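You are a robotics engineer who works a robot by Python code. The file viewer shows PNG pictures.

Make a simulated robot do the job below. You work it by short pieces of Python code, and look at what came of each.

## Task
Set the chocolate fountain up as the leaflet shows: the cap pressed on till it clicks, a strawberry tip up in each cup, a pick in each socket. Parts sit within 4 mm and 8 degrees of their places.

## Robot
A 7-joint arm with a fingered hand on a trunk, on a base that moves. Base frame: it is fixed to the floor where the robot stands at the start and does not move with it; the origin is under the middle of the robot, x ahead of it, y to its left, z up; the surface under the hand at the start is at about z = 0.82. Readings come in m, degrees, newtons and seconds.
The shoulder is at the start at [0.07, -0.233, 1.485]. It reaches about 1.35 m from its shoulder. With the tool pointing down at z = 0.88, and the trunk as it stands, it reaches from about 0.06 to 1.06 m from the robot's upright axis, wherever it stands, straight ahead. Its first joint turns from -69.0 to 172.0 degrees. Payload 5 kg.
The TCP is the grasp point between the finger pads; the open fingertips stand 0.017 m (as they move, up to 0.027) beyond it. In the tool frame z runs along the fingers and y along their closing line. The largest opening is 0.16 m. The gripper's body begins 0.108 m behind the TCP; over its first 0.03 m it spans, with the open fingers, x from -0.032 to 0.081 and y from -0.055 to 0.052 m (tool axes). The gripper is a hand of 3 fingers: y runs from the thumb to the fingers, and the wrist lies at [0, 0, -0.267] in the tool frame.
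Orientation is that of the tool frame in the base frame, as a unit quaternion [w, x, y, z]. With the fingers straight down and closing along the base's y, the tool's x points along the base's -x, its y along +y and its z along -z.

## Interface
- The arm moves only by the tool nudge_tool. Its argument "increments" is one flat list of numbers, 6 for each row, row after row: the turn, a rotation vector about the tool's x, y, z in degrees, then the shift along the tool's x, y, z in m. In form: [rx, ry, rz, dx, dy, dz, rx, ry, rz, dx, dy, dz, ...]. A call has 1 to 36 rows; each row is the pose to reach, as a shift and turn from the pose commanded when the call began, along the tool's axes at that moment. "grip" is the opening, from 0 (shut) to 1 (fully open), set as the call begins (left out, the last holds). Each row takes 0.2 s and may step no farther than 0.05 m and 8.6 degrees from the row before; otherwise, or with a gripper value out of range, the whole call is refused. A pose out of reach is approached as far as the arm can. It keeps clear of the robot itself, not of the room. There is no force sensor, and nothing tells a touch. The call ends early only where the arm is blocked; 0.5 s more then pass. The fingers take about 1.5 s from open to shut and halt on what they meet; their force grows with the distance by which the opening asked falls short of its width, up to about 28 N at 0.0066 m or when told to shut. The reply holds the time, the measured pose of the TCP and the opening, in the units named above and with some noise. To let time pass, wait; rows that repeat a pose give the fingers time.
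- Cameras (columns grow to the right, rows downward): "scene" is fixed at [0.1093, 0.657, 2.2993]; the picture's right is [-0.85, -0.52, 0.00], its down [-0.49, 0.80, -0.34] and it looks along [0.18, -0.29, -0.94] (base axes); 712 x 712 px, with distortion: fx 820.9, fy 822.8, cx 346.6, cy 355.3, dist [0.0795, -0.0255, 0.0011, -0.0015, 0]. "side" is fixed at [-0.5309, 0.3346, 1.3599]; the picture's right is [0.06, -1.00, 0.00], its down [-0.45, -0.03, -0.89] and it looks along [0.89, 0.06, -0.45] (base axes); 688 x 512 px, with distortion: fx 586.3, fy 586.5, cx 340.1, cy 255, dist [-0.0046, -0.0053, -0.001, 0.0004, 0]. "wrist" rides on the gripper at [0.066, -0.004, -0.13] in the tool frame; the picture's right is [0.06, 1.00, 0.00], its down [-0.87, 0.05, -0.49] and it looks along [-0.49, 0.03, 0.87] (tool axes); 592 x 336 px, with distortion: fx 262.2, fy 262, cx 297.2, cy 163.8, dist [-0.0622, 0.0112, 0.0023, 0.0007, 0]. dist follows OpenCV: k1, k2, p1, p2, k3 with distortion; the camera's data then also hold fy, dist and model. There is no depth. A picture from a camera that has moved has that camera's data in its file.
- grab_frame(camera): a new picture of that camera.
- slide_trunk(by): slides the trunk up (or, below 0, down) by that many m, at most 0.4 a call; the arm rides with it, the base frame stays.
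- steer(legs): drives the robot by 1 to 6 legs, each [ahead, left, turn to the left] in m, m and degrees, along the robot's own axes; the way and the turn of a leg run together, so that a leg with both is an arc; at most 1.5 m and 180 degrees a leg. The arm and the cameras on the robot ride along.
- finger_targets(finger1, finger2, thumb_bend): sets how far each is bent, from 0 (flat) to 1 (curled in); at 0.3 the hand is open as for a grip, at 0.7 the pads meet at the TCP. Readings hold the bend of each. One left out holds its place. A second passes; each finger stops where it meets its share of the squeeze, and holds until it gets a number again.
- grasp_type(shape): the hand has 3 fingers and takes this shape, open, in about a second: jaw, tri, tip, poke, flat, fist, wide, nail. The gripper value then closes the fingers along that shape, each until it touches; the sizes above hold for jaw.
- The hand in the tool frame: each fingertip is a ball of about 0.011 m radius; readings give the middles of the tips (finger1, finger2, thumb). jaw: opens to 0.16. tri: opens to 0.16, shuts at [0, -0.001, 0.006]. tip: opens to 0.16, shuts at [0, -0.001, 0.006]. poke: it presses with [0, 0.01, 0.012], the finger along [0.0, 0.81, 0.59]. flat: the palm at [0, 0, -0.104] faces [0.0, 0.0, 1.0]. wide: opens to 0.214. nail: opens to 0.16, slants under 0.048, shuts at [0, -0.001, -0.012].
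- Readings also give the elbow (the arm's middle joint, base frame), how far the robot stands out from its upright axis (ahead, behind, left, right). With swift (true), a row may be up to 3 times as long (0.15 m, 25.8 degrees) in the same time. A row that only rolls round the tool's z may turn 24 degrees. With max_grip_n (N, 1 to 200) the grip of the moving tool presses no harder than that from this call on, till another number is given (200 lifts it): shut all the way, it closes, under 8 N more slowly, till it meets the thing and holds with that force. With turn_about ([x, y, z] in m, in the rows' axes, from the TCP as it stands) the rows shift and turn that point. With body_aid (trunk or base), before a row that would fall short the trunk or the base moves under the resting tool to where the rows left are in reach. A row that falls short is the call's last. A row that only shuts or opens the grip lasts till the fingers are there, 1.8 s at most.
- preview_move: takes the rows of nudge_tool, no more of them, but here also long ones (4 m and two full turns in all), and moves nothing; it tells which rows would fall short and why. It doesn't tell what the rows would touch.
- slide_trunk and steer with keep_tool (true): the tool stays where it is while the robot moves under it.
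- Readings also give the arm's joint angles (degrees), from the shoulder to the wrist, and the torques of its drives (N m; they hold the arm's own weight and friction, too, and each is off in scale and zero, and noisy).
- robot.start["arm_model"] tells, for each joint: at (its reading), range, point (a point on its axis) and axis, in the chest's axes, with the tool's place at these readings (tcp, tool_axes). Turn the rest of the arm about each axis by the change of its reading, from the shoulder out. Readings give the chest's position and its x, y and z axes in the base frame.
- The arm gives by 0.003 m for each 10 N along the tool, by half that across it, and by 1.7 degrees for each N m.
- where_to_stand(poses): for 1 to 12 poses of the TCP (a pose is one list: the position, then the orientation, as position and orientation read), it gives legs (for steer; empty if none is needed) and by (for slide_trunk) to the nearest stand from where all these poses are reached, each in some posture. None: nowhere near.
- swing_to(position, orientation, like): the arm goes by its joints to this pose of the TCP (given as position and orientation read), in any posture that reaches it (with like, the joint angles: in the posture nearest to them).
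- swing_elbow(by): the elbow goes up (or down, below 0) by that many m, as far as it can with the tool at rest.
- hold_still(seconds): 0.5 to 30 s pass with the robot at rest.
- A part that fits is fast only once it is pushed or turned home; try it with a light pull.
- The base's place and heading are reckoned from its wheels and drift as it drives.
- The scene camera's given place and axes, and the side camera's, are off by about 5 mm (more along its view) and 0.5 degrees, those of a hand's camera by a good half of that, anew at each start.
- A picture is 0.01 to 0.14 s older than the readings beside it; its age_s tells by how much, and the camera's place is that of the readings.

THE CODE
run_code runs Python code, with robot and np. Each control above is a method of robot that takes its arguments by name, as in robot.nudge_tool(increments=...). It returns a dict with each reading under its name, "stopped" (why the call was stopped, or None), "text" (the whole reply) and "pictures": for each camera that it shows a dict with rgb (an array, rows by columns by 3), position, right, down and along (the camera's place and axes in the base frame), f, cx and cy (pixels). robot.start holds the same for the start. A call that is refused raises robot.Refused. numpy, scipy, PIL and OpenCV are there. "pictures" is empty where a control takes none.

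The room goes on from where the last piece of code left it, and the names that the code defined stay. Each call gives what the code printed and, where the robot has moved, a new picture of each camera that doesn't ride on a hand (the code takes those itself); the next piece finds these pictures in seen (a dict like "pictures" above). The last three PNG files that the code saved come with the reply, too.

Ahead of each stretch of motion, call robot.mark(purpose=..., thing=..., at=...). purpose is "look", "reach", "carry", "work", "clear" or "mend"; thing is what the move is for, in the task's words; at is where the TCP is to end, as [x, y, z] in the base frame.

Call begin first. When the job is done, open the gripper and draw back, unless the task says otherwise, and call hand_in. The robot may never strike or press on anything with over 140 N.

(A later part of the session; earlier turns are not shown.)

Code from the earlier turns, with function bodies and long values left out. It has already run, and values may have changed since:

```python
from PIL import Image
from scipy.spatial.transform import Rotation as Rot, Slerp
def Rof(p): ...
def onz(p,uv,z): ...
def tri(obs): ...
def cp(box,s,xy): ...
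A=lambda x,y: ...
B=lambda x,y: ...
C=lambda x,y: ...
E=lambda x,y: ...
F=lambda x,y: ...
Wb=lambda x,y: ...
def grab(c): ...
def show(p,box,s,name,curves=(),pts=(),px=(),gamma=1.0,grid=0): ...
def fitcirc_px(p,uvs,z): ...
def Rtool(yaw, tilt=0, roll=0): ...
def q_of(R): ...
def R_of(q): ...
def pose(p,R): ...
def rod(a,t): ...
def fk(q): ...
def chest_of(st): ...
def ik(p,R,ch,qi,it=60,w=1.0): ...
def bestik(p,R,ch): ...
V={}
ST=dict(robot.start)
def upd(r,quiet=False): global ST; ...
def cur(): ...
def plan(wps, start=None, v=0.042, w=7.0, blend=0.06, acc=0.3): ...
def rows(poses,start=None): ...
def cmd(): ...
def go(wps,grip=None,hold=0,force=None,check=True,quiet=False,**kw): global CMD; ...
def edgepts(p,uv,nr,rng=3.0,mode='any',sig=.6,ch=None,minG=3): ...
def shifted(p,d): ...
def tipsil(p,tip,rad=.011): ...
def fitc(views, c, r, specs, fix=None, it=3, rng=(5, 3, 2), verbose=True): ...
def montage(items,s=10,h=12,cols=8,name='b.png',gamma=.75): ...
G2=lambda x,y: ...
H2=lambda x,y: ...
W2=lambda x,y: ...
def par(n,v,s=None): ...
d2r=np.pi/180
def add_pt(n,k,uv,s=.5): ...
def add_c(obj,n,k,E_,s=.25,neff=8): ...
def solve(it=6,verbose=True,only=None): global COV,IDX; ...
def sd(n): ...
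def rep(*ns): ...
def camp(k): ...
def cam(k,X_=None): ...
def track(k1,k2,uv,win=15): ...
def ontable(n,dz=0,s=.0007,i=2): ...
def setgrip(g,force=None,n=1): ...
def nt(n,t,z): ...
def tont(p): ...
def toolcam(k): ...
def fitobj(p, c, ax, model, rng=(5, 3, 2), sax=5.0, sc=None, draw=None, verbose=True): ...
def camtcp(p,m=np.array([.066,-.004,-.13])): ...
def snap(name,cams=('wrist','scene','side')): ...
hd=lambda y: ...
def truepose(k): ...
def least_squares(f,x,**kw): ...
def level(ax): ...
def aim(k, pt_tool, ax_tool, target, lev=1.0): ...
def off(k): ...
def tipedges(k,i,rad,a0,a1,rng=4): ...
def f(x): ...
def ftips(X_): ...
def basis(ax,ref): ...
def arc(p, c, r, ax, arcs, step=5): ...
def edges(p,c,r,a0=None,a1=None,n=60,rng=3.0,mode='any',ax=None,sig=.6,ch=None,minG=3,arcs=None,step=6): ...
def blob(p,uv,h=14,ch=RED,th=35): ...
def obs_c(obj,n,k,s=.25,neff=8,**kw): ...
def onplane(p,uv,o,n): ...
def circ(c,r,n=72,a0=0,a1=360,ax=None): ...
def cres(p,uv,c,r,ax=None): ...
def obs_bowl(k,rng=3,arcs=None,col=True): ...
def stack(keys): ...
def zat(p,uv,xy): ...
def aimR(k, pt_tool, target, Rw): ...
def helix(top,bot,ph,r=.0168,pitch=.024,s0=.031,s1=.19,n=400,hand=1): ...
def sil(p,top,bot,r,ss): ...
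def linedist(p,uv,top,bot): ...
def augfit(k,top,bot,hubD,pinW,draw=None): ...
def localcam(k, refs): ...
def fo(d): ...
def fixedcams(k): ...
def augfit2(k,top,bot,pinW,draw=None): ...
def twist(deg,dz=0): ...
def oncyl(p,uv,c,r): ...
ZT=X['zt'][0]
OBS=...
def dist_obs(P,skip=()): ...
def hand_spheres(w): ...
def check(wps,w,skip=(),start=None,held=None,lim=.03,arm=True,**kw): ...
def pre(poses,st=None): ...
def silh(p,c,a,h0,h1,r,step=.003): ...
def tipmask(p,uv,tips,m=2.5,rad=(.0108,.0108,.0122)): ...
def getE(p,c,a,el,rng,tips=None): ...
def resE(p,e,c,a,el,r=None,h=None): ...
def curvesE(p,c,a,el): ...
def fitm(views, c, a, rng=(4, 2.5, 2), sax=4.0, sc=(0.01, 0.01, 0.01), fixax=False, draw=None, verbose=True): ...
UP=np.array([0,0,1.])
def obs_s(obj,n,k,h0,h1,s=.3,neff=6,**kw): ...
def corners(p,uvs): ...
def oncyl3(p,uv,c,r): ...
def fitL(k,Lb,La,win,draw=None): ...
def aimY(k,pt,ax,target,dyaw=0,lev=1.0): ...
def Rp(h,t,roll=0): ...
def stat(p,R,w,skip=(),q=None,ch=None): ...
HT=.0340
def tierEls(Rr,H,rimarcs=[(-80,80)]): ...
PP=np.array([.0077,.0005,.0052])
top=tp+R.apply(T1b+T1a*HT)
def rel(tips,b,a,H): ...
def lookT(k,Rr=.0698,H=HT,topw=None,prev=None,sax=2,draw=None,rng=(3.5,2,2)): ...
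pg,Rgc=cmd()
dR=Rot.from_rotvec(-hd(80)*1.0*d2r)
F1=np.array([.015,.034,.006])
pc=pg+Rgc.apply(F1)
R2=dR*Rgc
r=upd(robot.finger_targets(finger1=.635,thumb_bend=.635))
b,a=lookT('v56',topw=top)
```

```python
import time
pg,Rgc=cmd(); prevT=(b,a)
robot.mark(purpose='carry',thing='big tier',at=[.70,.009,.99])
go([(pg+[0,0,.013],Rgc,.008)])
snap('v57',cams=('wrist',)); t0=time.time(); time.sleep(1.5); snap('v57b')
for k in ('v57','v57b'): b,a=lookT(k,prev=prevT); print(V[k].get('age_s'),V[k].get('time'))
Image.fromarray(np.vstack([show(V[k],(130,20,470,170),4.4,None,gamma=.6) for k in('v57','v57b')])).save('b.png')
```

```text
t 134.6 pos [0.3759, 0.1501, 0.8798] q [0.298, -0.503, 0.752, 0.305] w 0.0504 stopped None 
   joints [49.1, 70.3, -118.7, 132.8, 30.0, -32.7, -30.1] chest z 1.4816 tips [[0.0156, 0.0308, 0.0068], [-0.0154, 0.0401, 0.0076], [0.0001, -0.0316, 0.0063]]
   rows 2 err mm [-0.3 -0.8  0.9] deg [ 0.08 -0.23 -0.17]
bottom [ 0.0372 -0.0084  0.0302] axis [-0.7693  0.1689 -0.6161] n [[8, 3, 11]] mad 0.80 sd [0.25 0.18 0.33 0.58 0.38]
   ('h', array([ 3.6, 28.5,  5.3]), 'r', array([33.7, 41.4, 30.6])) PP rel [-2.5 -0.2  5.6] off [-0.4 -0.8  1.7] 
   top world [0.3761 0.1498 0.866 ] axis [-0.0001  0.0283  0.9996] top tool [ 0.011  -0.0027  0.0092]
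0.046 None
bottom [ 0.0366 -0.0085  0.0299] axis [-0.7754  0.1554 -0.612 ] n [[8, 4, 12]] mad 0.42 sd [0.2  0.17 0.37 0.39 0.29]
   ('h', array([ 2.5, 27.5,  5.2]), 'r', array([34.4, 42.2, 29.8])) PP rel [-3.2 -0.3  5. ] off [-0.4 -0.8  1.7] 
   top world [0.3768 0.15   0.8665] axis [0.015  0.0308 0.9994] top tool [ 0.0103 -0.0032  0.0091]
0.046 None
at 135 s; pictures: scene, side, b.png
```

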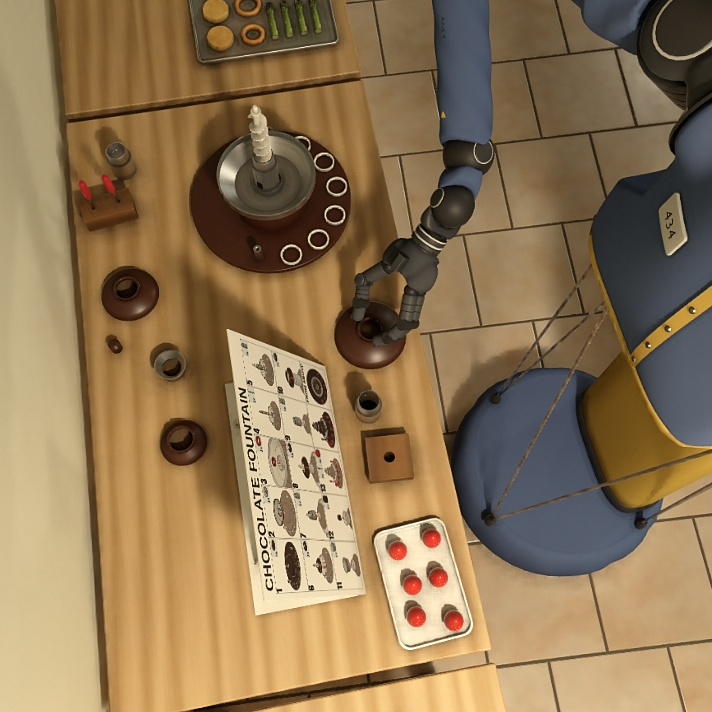

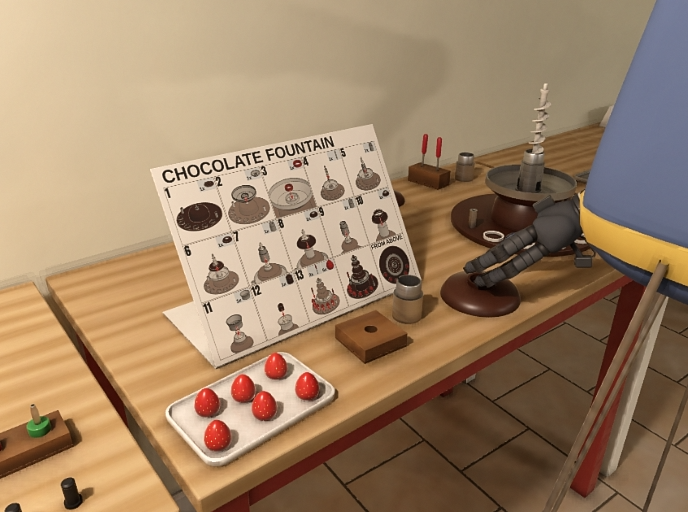

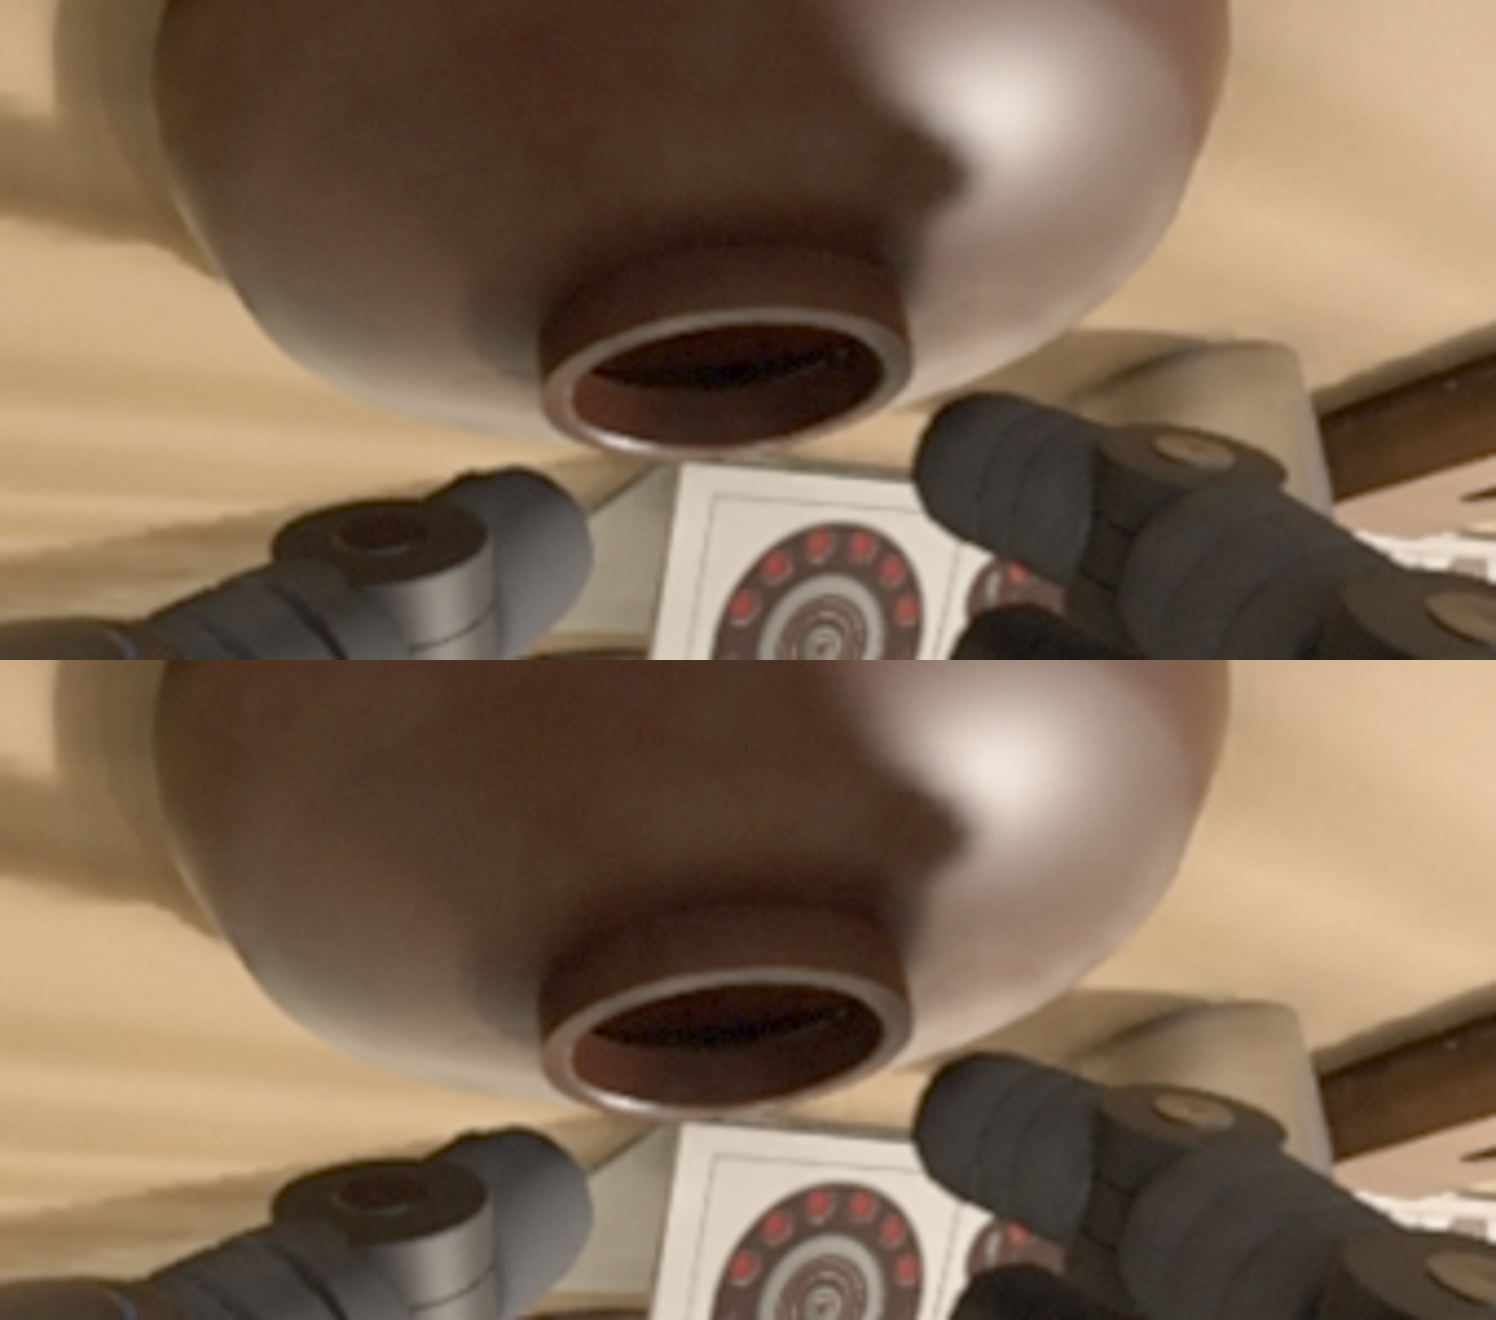

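```python
k='v57b'; b,a=lookT(k,topw=np.array([.375,.149,.8545]),rng=(5,3,2),sax=.5); tp,R=truepose(k); top=tp+R.apply(b+a*HT)
chs={dz:(np.array(ST['chest position'])+[0,0,dz],np.array(ST['chest axes']).T) for dz in (0,.06)}
for dz in (0,.06):
  for h in range(-60,181,30):
    o=[]
    for P in ((.375,.149,.85),(.70,.009,1.175),(.70,.009,1.04),(.817,.325,.85)):
        s=bestik(np.array(P),Rtool(h),chs[dz]); o.append('%4.0f j%d'%(s[0],s[2]))
    print(dz,h,o,stat(np.array((.70,.009,1.175)),Rtool(h),.04,ch=chs[dz])[:2])
```

```text
bottom [ 0.0458 -0.009   0.0372] axis [-0.7553  0.1588 -0.6359] n [[20, 23, 43]] mad 0.11 sd [0.1  0.07 0.16 0.19 0.12]
   ('h', array([14.4, 38.8, 16.6]), 'r', array([32.7, 41.5, 31.6])) PP rel [-1.3  0.5 16.6] off [-0.4 -0.8  1.7] 
   top world [0.3749 0.1492 0.8549] axis [0.0021 0.0021 1.    ] top tool [ 0.0201 -0.0036  0.0156]
0 -60 ['  -4 j7', '   0 j5', '   8 j5', '  18 j5'] ('e0.000 m0 j5', array([ 124.,   72., -126.,  113.,  -84.,    8.,  144.]))
0 -30 ['  17 j5', '   0 j5', '   8 j5', '  19 j5'] ('e0.000 m0 j5', array([ 125.,   72., -126.,  113.,  -84.,    8.,  114.]))
0 0 ['  18 j5', '   0 j5', '   8 j5', '  20 j5'] ('e0.000 m0 j5', array([ 125.,   72., -126.,  113.,  -84.,    8.,   84.]))
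0 30 ['  18 j5', '   0 j5', '   8 j5', '  18 j5'] ('e0.000 m0 j5', array([ 125.,   72., -126.,  114.,  -84.,    8.,   54.]))
0 60 ['  18 j5', '   0 j5', '   8 j5', '  19 j5'] ('e0.000 m0 j5', array([ 125.,   72., -126.,  114.,  -84.,    8.,   24.]))
0 90 ['  18 j5', '   0 j5', '   8 j5', '  20 j5'] ('e0.000 m0 j5', array([ 125.,   72., -126.,  114.,  -84.,    8.,   -6.]))
0 120 ['  18 j5', '   0 j5', '   8 j5', '  21 j5'] ('e0.000 m0 j5', array([ 125.,   72., -126.,  114.,  -84.,    8.,  -36.]))
0 150 ['  18 j5', '   0 j5', '   9 j5', '  22 j5'] ('e0.000 m0 j5', array([ 125.,   72., -126.,  114.,  -84.,    8.,  -66.]))
0 180 ['  19 j5', '   0 j5', '   9 j5', '  24 j5'] ('e0.000 m0 j5', array([ 125.,   72., -126.,  114.,  -84.,    8.,  -96.]))
0.06 -60 ['  -0 j7', '   3 j5', '  13 j5', '  20 j5'] ('e0.000 m3 j5', array([ 114.,   73., -120.,  113.,  -81.,    3.,  143.]))
0.06 -30 ['  19 j5', '   3 j5', '  13 j5', '  19 j5'] ('e0.000 m3 j5', array([ 114.,   73., -120.,  113.,  -81.,    3.,  113.]))
0.06 0 ['  20 j5', '   3 j5', '  13 j5', '  20 j5'] ('e0.000 m3 j5', array([ 114.,   73., -120.,  113.,  -81.,    3.,   83.]))
0.06 30 ['  18 j5', '   3 j5', '  13 j5', '  21 j5'] ('e0.000 m3 j5', array([ 114.,   73., -120.,  113.,  -81.,    3.,   53.]))
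0.06 60 ['  19 j5', '   3 j5', '  13 j5', '  22 j5'] ('e0.000 m3 j5', array([ 114.,   73., -120.,  113.,  -81.,    3.,   23.]))
0.06 90 ['  19 j5', '   3 j5', '  13 j5', '  23 j5'] ('e0.000 m3 j5', array([ 114.,   73., -120.,  113.,  -81.,    3.,   -7.]))
0.06 120 ['  20 j5', '   4 j5', '  13 j5', '  24 j5'] ('e0.000 m3 j5', array([ 114.,   73., -120.,  113.,  -81.,    3.,  -37.]))
0.06 150 ['  21 j5', '   4 j5', '  13 j5', '  25 j5'] ('e0.000 m3 j5', array([ 114.,   73., -120.,  113.,  -81.,    3.,  -67.]))
0.06 180 ['  22 j5', '   4 j5', '  14 j5', '  27 j5'] ('e0.000 m3 j5', array([ 114.,   73., -121.,  113.,  -81.,    3.,  -97.]))
at 135 s; pictures: none, as the robot has not moved
```

```python
OBS['btier']=[(top[:2],r_,ZT,z_) for r_,z_ in ((.0697,.830),(.0645,.836),(.058,.842),(.045,.846),(.035,.848),(.0247,.8555))]
Rn=Rtool(75); pn=np.r_[top[:2],top[2]+.022]
W=[(cmd()[0]+[0,0,.012],Rp(79,35),None,.01),(pn,Rn)]
check(W,.16); check(W,.06)
robot.mark(purpose='mend',thing='big tier',at=[float(top[0]),float(top[1]),.85])
upd(robot.grasp_type(shape='nail'))
go(W,grip=.30,force=200); snap('v58'); print(ST['bend'])
Image.fromarray(show(V['v58'],(130,0,470,230),4.4,None,gamma=.6)).save('b.png')
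```

```text
11 rows; near: [('btier', 24, 'tip', 0), ('table', 27, 'tip', 0)] joint margin 8 j4 row 3 [  76.   47. -110.  127.  -71.  -26.   48.]
11 rows; near: [('btier', 9, 'tip', 0)] joint margin 8 j4 row 3 [  76.   47. -110.  127.  -71.  -26.   48.]
t 135.5 pos [0.376, 0.1503, 0.8796] q [0.298, -0.503, 0.752, 0.305] w 0.1593 stopped None 
   joints [49.1, 70.2, -118.7, 132.8, 30.1, -32.7, -30.2] chest z 1.4816 tips [[0.0153, 0.0896, 0.007], [-0.0145, 0.0891, 0.0067], [0.0004, -0.0906, 0.0064]]
t 138.0 pos [0.3748, 0.1485, 0.878] q [0.002, -0.61, 0.793, 0.002] w 0.0483 stopped None 
   joints [82.7, 45.3, -119.1, 128.8, -65.1, -25.4, 49.8] chest z 1.4818 tips [[0.0145, 0.0344, -0.0124], [-0.0143, 0.0341, -0.0123], [0.0001, -0.0364, -0.0117]]
   rows 11 err mm [-0.1 -0.7  1.1] deg [ 0.32 -0.04  0.14]
[0.62, 0.62, 0.47]
at 138 s; pictures: scene, side, b.png
```

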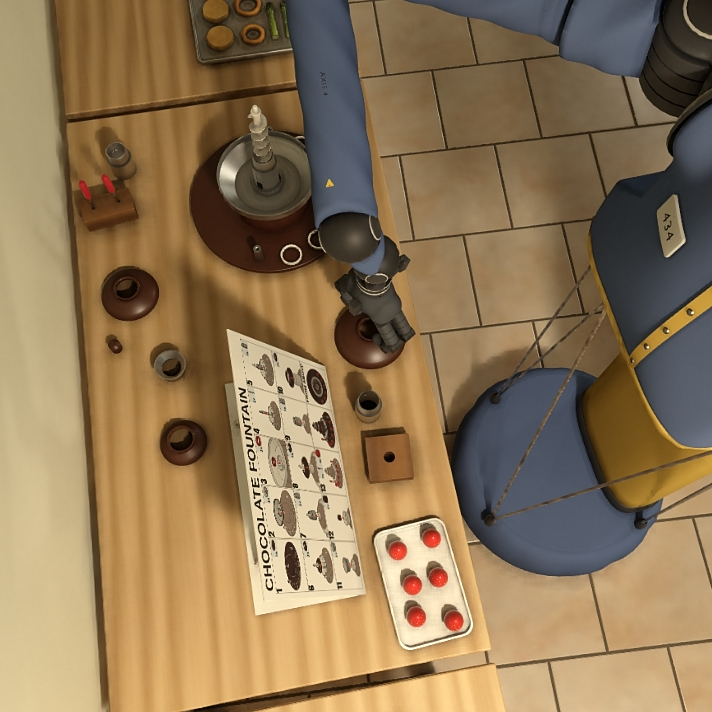

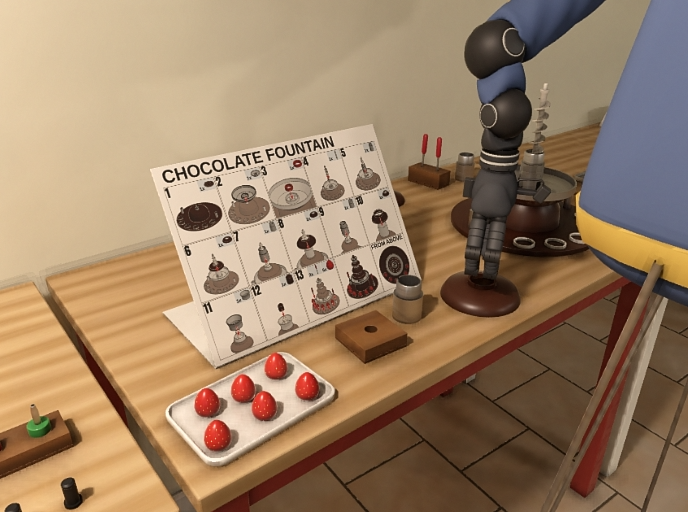

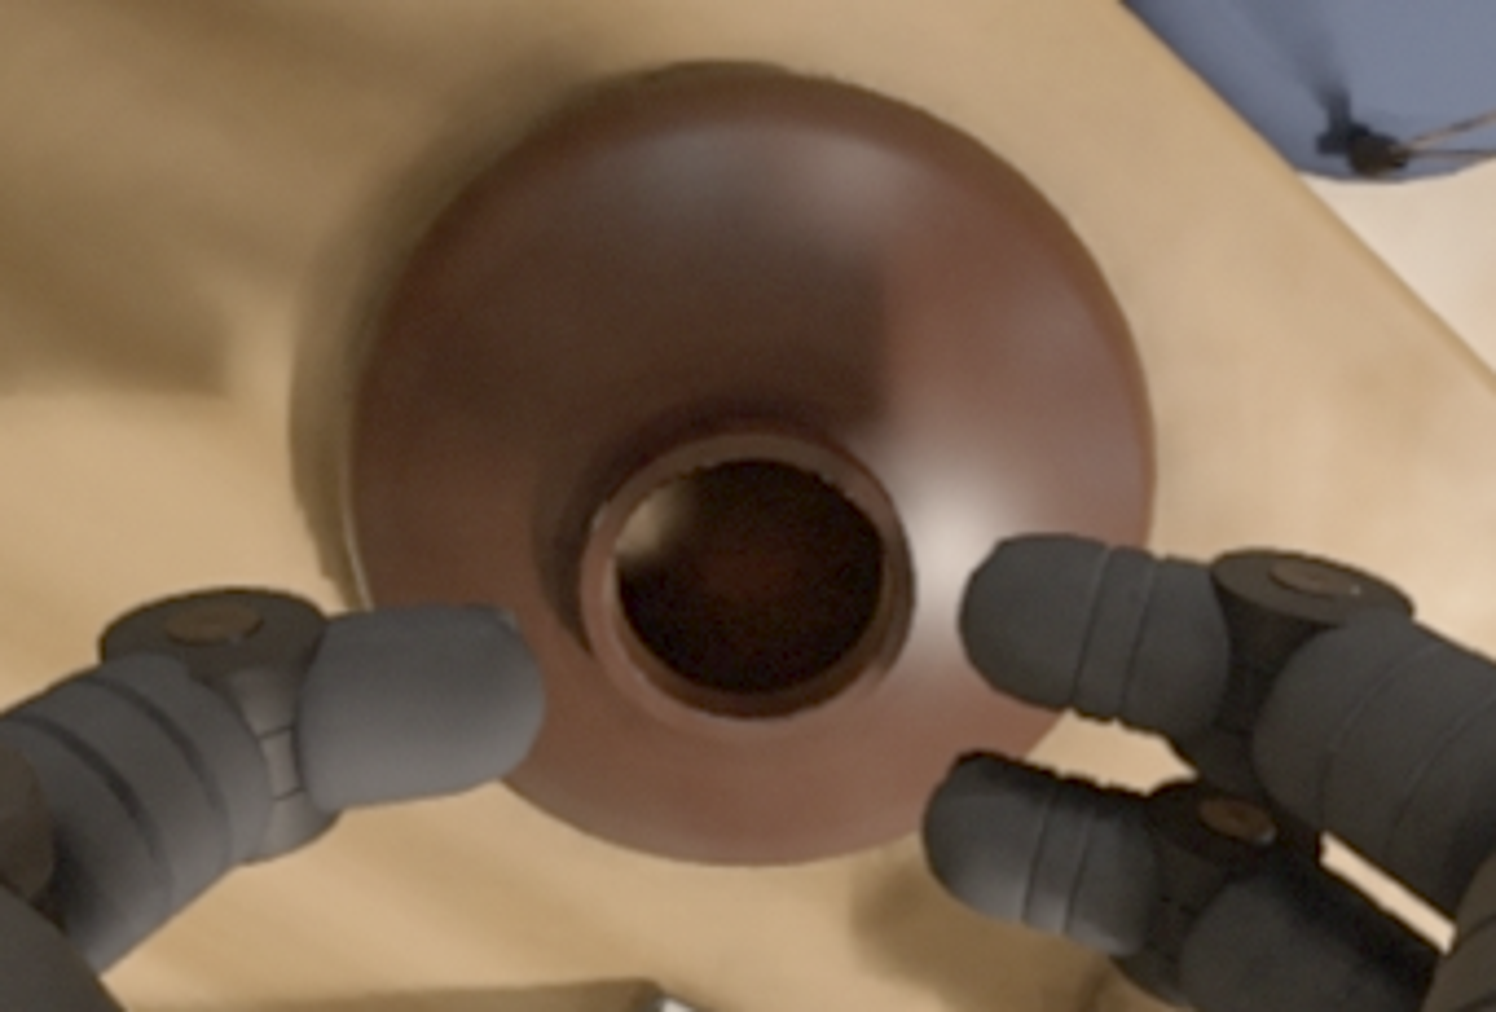

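```python
def tierEls2(Rr,H):
    return [('c',0,Rr,dict(arcs=[(-100,-20),(20,100),(160,200)],mode='any',minG=2.5,step=4,rng=3)),('c',H,.0248,dict(arcs=[(0,359)],mode='any',minG=3,rng=1.5)),('c',H,.0211,dict(arcs=[(-70,70),(140,220)],mode='out',minG=3,rng=2.))]
def lookT2(k,Rr=.0698,H=HT,topw=None,prev=None,sax=2,draw=None,rng=(3,2,2),sc=(.01,.01,.01)):
    p=toolcam(k); tp,R=truepose(k); tips=np.array(V[k]['st']['fingertips'])
    b0,a0=prev if prev is not None else (R.inv().apply(topw-[0,0,H]-tp),R.inv().apply(UP))
    b,a=fitm([(p,tierEls2(Rr,H),tips,1)],b0,a0,rng=rng,sax=sax,draw=draw,sc=sc)
    print('  ',rel(tips,b,a,H),'off',(off(k)*1000).round(1),'\n   top world',tp+R.apply(b+a*H),'axis',R.apply(a),'top tool',b+a*H); return b,a
b,a=lookT2('v58',topw=top,sax=.5,draw='a.png')
p=toolcam('v58')
for q in [(503,613),(962,760),(997,545)]:
    print([onz(p,cp((130,0),4.4,q),z).round(4) for z in (-.002,0,.002)])
Image.fromarray(np.hstack([show(V['v58'],b_,16,None,gamma=.5) for b_ in ((215,125,265,190),(335,115,385,180))])).save('b.png')
```

```text
bottom [-0.0001  0.0009  0.0575] axis [ 0.0034 -0.008  -1.    ] n [[37, 46, 31]] mad 0.25 sd [0.1  0.08 0.28 0.23 0.17]
   ('h', array([35.7, 35.5, 35.5]), 'r', array([37. , 36.7, 36.7])) off [-0.1 -0.5  1.2] 
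   top world [0.3742 0.149  0.8546] axis [ 0.0059 -0.0115  0.9999] top tool [-0.      0.0006  0.0236]
[array([ 0.007 , -0.0309, -0.002 ]), array([ 0.0061, -0.0313,  0.    ]), array([ 0.0052, -0.0317,  0.002 ])]
[array([-0.0106,  0.0298, -0.002 ]), array([-0.0118,  0.0304,  0.    ]), array([-0.013 ,  0.0309,  0.002 ])]
[array([ 0.02  ,  0.0293, -0.002 ]), array([0.0193, 0.0298, 0.    ]), array([0.0185, 0.0303, 0.002 ])]
at 138 s; pictures: a.png, b.png
```

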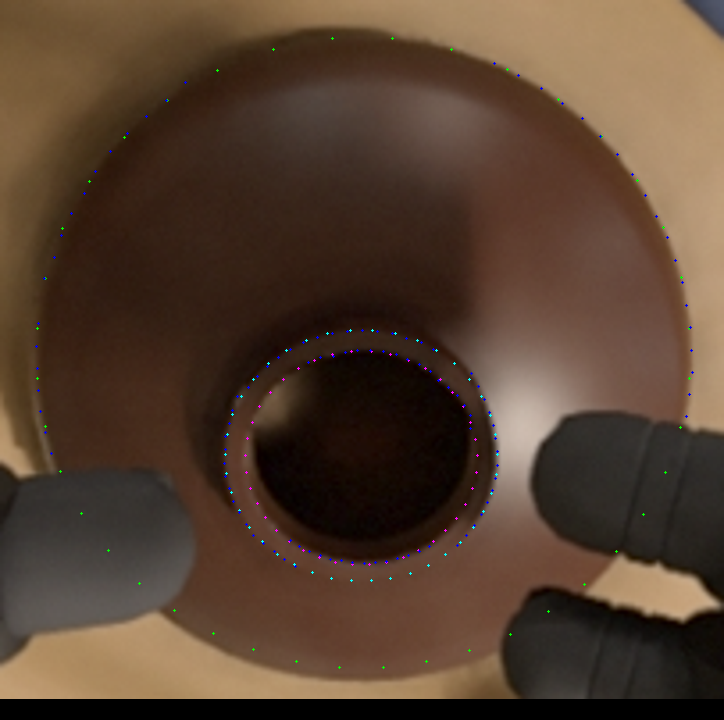

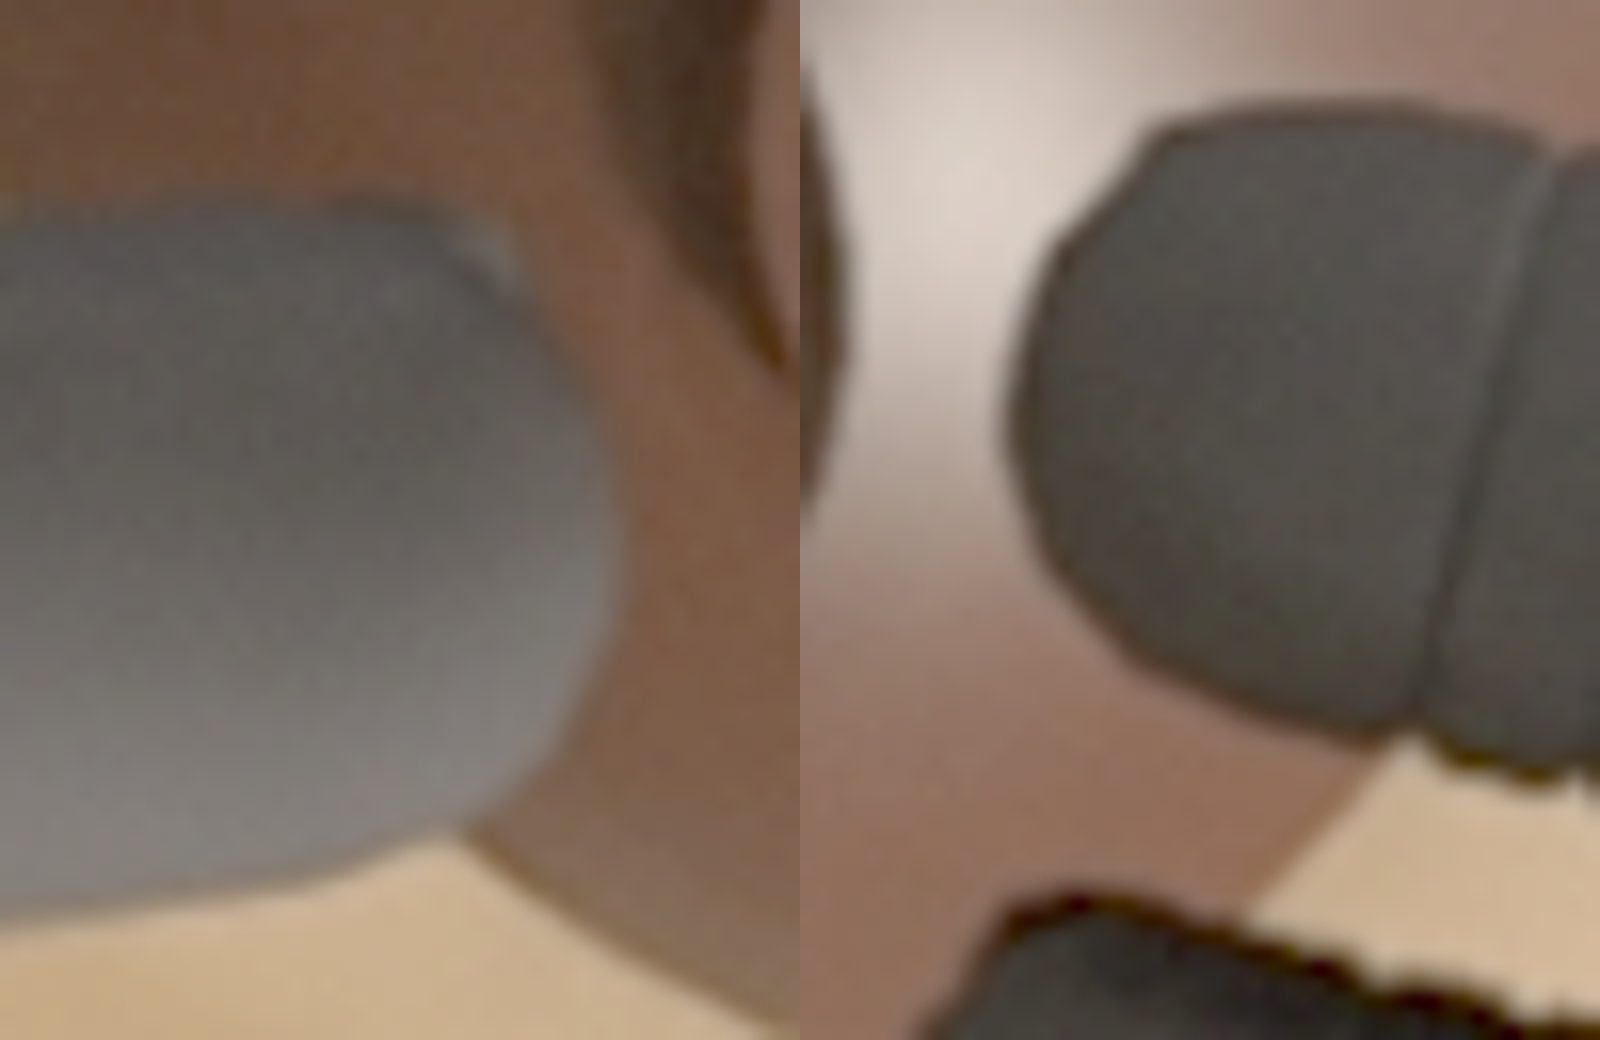

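```python
pg,Rgc=cmd(); top=np.array([.3742,.149,.8546])
robot.mark(purpose='reach',thing='big tier',at=[.375,.149,.849])
pg2,R2=aimR('v58',np.array([0,.001,0]),np.r_[top[:2],top[2]-.0062],Rtool(75))
go([(pg2+[0,0,.006],R2,.02,.002),(pg2,R2,.005)],force=5); snap('v59'); print(ST['joint torques'],V['v58']['st']['joint torques'])
b,a=lookT2('v59',topw=top,sax=.5)
Image.fromarray(show(V['v59'],(130,0,470,230),4.4,None,gamma=.6)).save('b.png')
```

```text
t 139.1 pos [0.3747, 0.1463, 0.8469] q [-0.006, -0.609, 0.793, -0.003] w 0.0485 stopped None 
   joints [80.3, 44.2, -120.1, 125.7, -63.1, -26.2, 47.5] chest z 1.4834 tips [[0.0145, 0.0344, -0.0124], [-0.0143, 0.0341, -0.0123], [0.0002, -0.0358, -0.0127]]
   rows 4 err mm [-0.6 -2.9 -0.3] deg [-0.34  0.28  0.15]
[43.19, 3.6, 13.17, 8.66, 0.16, -0.18, 0.04] [41.51, 3.7, 14.47, 5.98, 0.12, -0.31, -0.16]
bottom [-0.0019  0.0005  0.027 ] axis [ 0.0176 -0.0017 -0.9998] n [[40, 44, 33]] mad 0.28 sd [0.1  0.08 0.18 0.13 0.16]
   ('h', array([5.6, 5. , 5.8]), 'r', array([37.4, 36.1, 36.3])) off [-0.6 -1.4 -0.1] 
   top world [0.3746 0.1493 0.8541] axis [ 0.003  -0.0073  1.    ] top tool [-0.0013  0.0005 -0.007 ]
at 139 s; pictures: scene, side, b.png
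```

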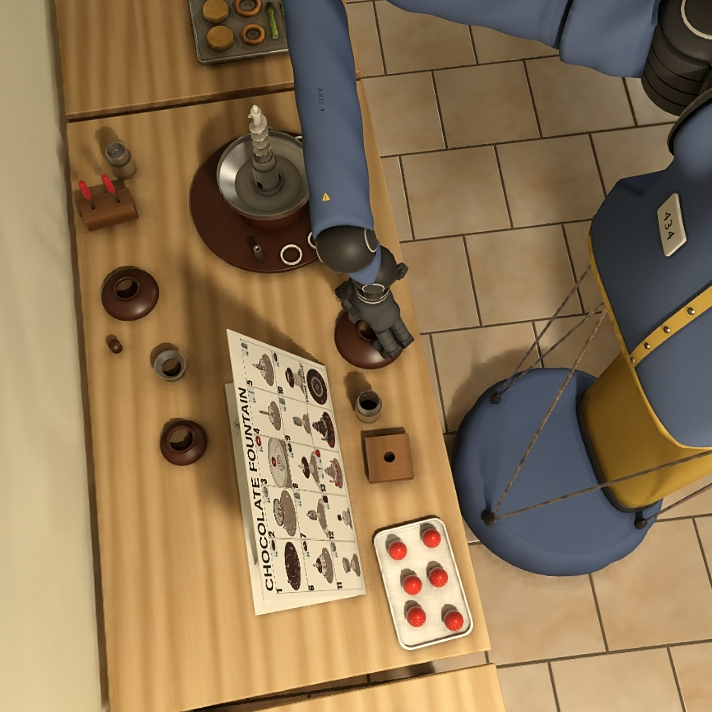

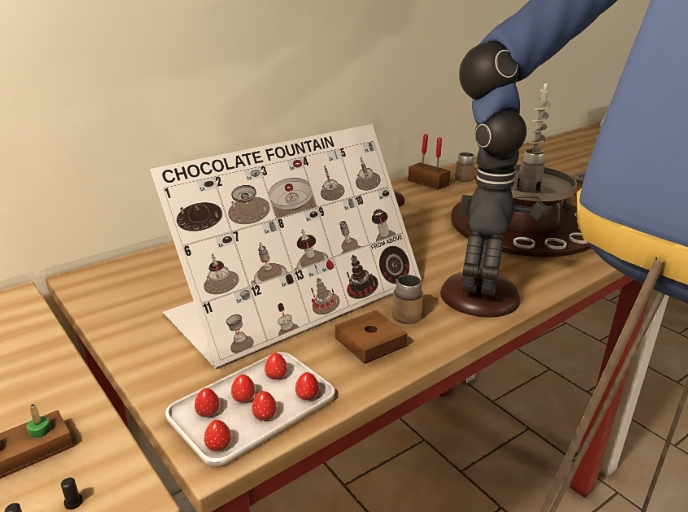

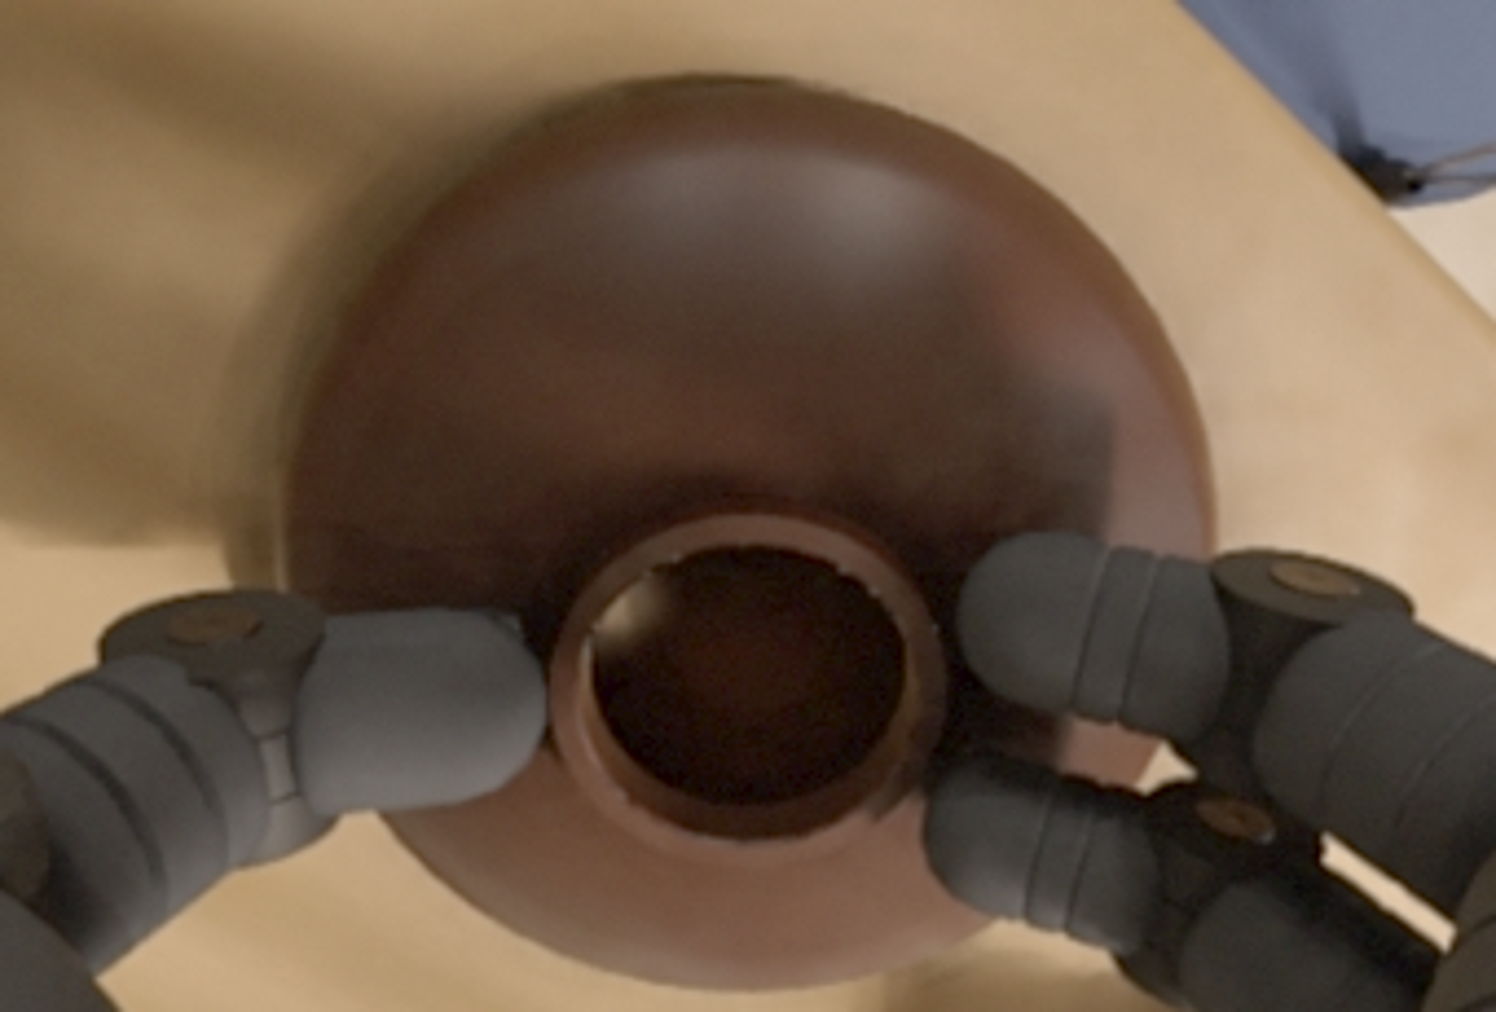

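```python
setgrip(0.,force=5); snap('v60'); print(ST['joint torques'],ST['bend'])
b,a=lookT2('v60',topw=top,sax=1)
Image.fromarray(show(V['v60'],(130,0,470,230),4.4,None,gamma=.6)).save('b.png')
```

```text
t 140.0 pos [0.3747, 0.1468, 0.8473] q [-0.006, -0.609, 0.793, -0.003] w 0.0403 stopped None 
   joints [80.3, 44.2, -120.1, 125.7, -63.0, -26.2, 47.5] chest z 1.4834 tips [[0.0149, 0.0307, -0.0117], [-0.0148, 0.0299, -0.0124], [0.0, -0.0323, -0.0139]]
[41.15, 3.3, 14.36, 7.92, 0.1, -0.21, 0.07] [0.65, 0.65, 0.5]
bottom [-0.0017  0.0014  0.0273] axis [ 0.0192 -0.0052 -0.9998] n [[36, 25, 32]] mad 0.28 sd [0.1  0.1  0.23 0.19 0.18]
   ('h', array([5.1, 5.3, 7.4]), 'r', array([33.5, 31.9, 33.5])) off [-0.6 -0.9  0.2] 
   top world [0.3738 0.1497 0.8541] axis [ 0.0056 -0.0105  0.9999] top tool [-0.001   0.0012 -0.0067]
at 140 s; pictures: scene, side, b.png
```

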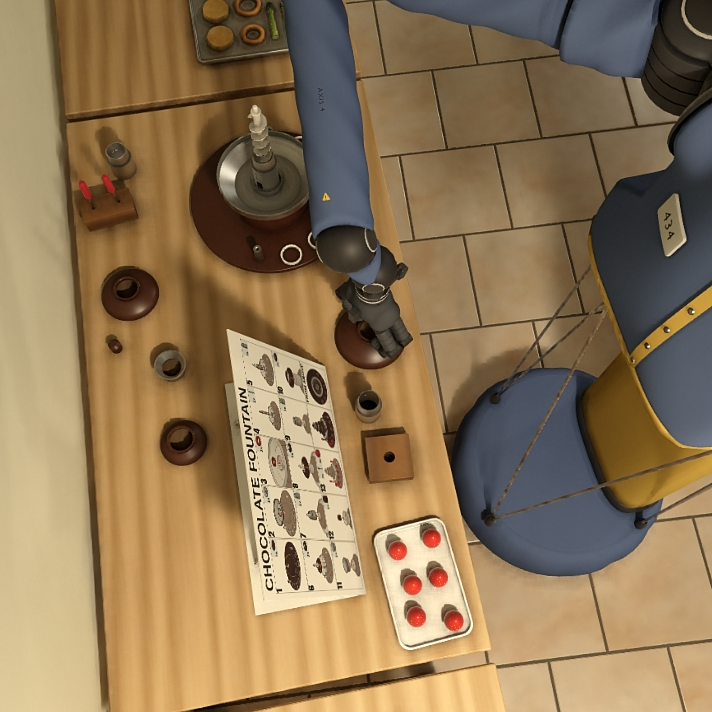

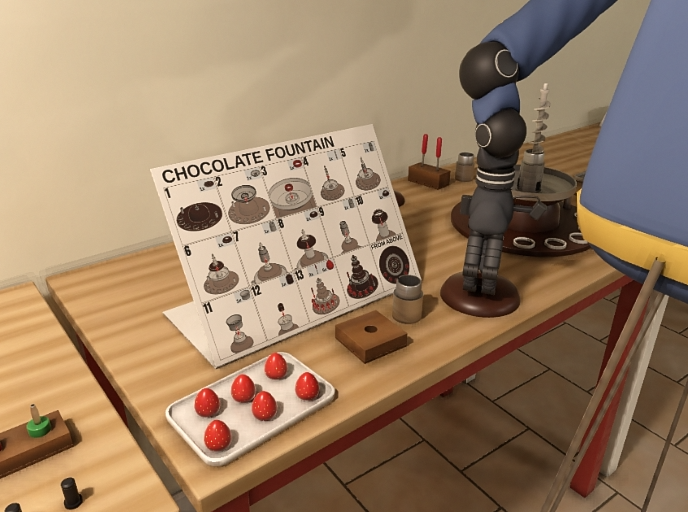

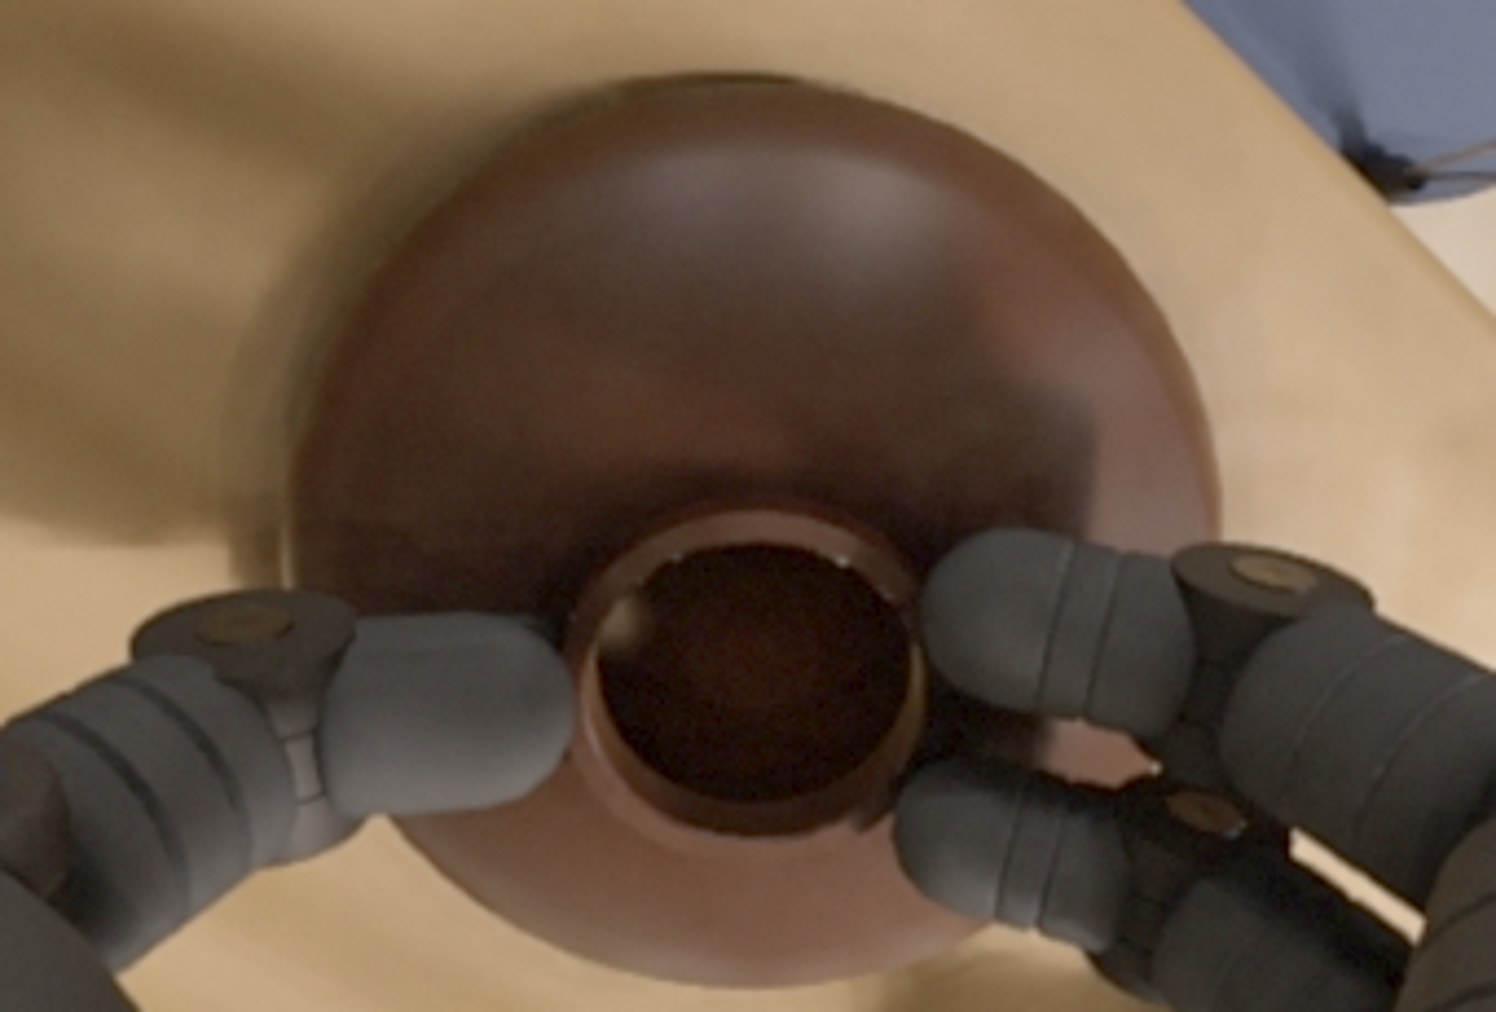

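```python
pg,Rgc=cmd(); prevT=(b,a)
robot.mark(purpose='carry',thing='big tier',at=[.70,.009,1.04])
go([(pg+[0,0,.016],Rgc,.006)]); snap('v61'); print(ST['joint torques'],ST['bend'])
b,a=lookT2('v61',prev=prevT,sax=3,rng=(5,3,2))
Image.fromarray(show(V['v61'],(130,0,470,230),4.4,None,gamma=.6)).save('b.png')
```

```text
t 141.0 pos [0.3745, 0.1482, 0.8636] q [-0.005, -0.609, 0.793, -0.002] w 0.0395 stopped None 
   joints [81.5, 44.6, -119.5, 127.1, -64.4, -25.4, 48.8] chest z 1.4833 tips [[0.0149, 0.0307, -0.0117], [-0.0148, 0.0299, -0.0124], [0.0, -0.0323, -0.0139]]
   rows 3 err mm [-0.8 -1.   0.4] deg [-0.18  0.26  0.15]
[41.72, 2.32, 13.34, 5.77, -0.09, -0.23, -0.07] [0.65, 0.65, 0.5]
bottom [-0.0011  0.0015  0.0288] axis [-0.0007 -0.0108 -0.9999] n [[44, 26, 34]] mad 0.33 sd [0.09 0.1  0.22 0.18 0.21]
   ('h', array([6.2, 6.9, 9.1]), 'r', array([33.7, 32. , 33.3])) off [-0.7 -0.3 -0. ] 
   top world [0.3738 0.1503 0.8684] axis [0.016  0.0056 0.9999] top tool [-0.0011  0.0011 -0.0052]
at 141 s; pictures: scene, side, b.png
```

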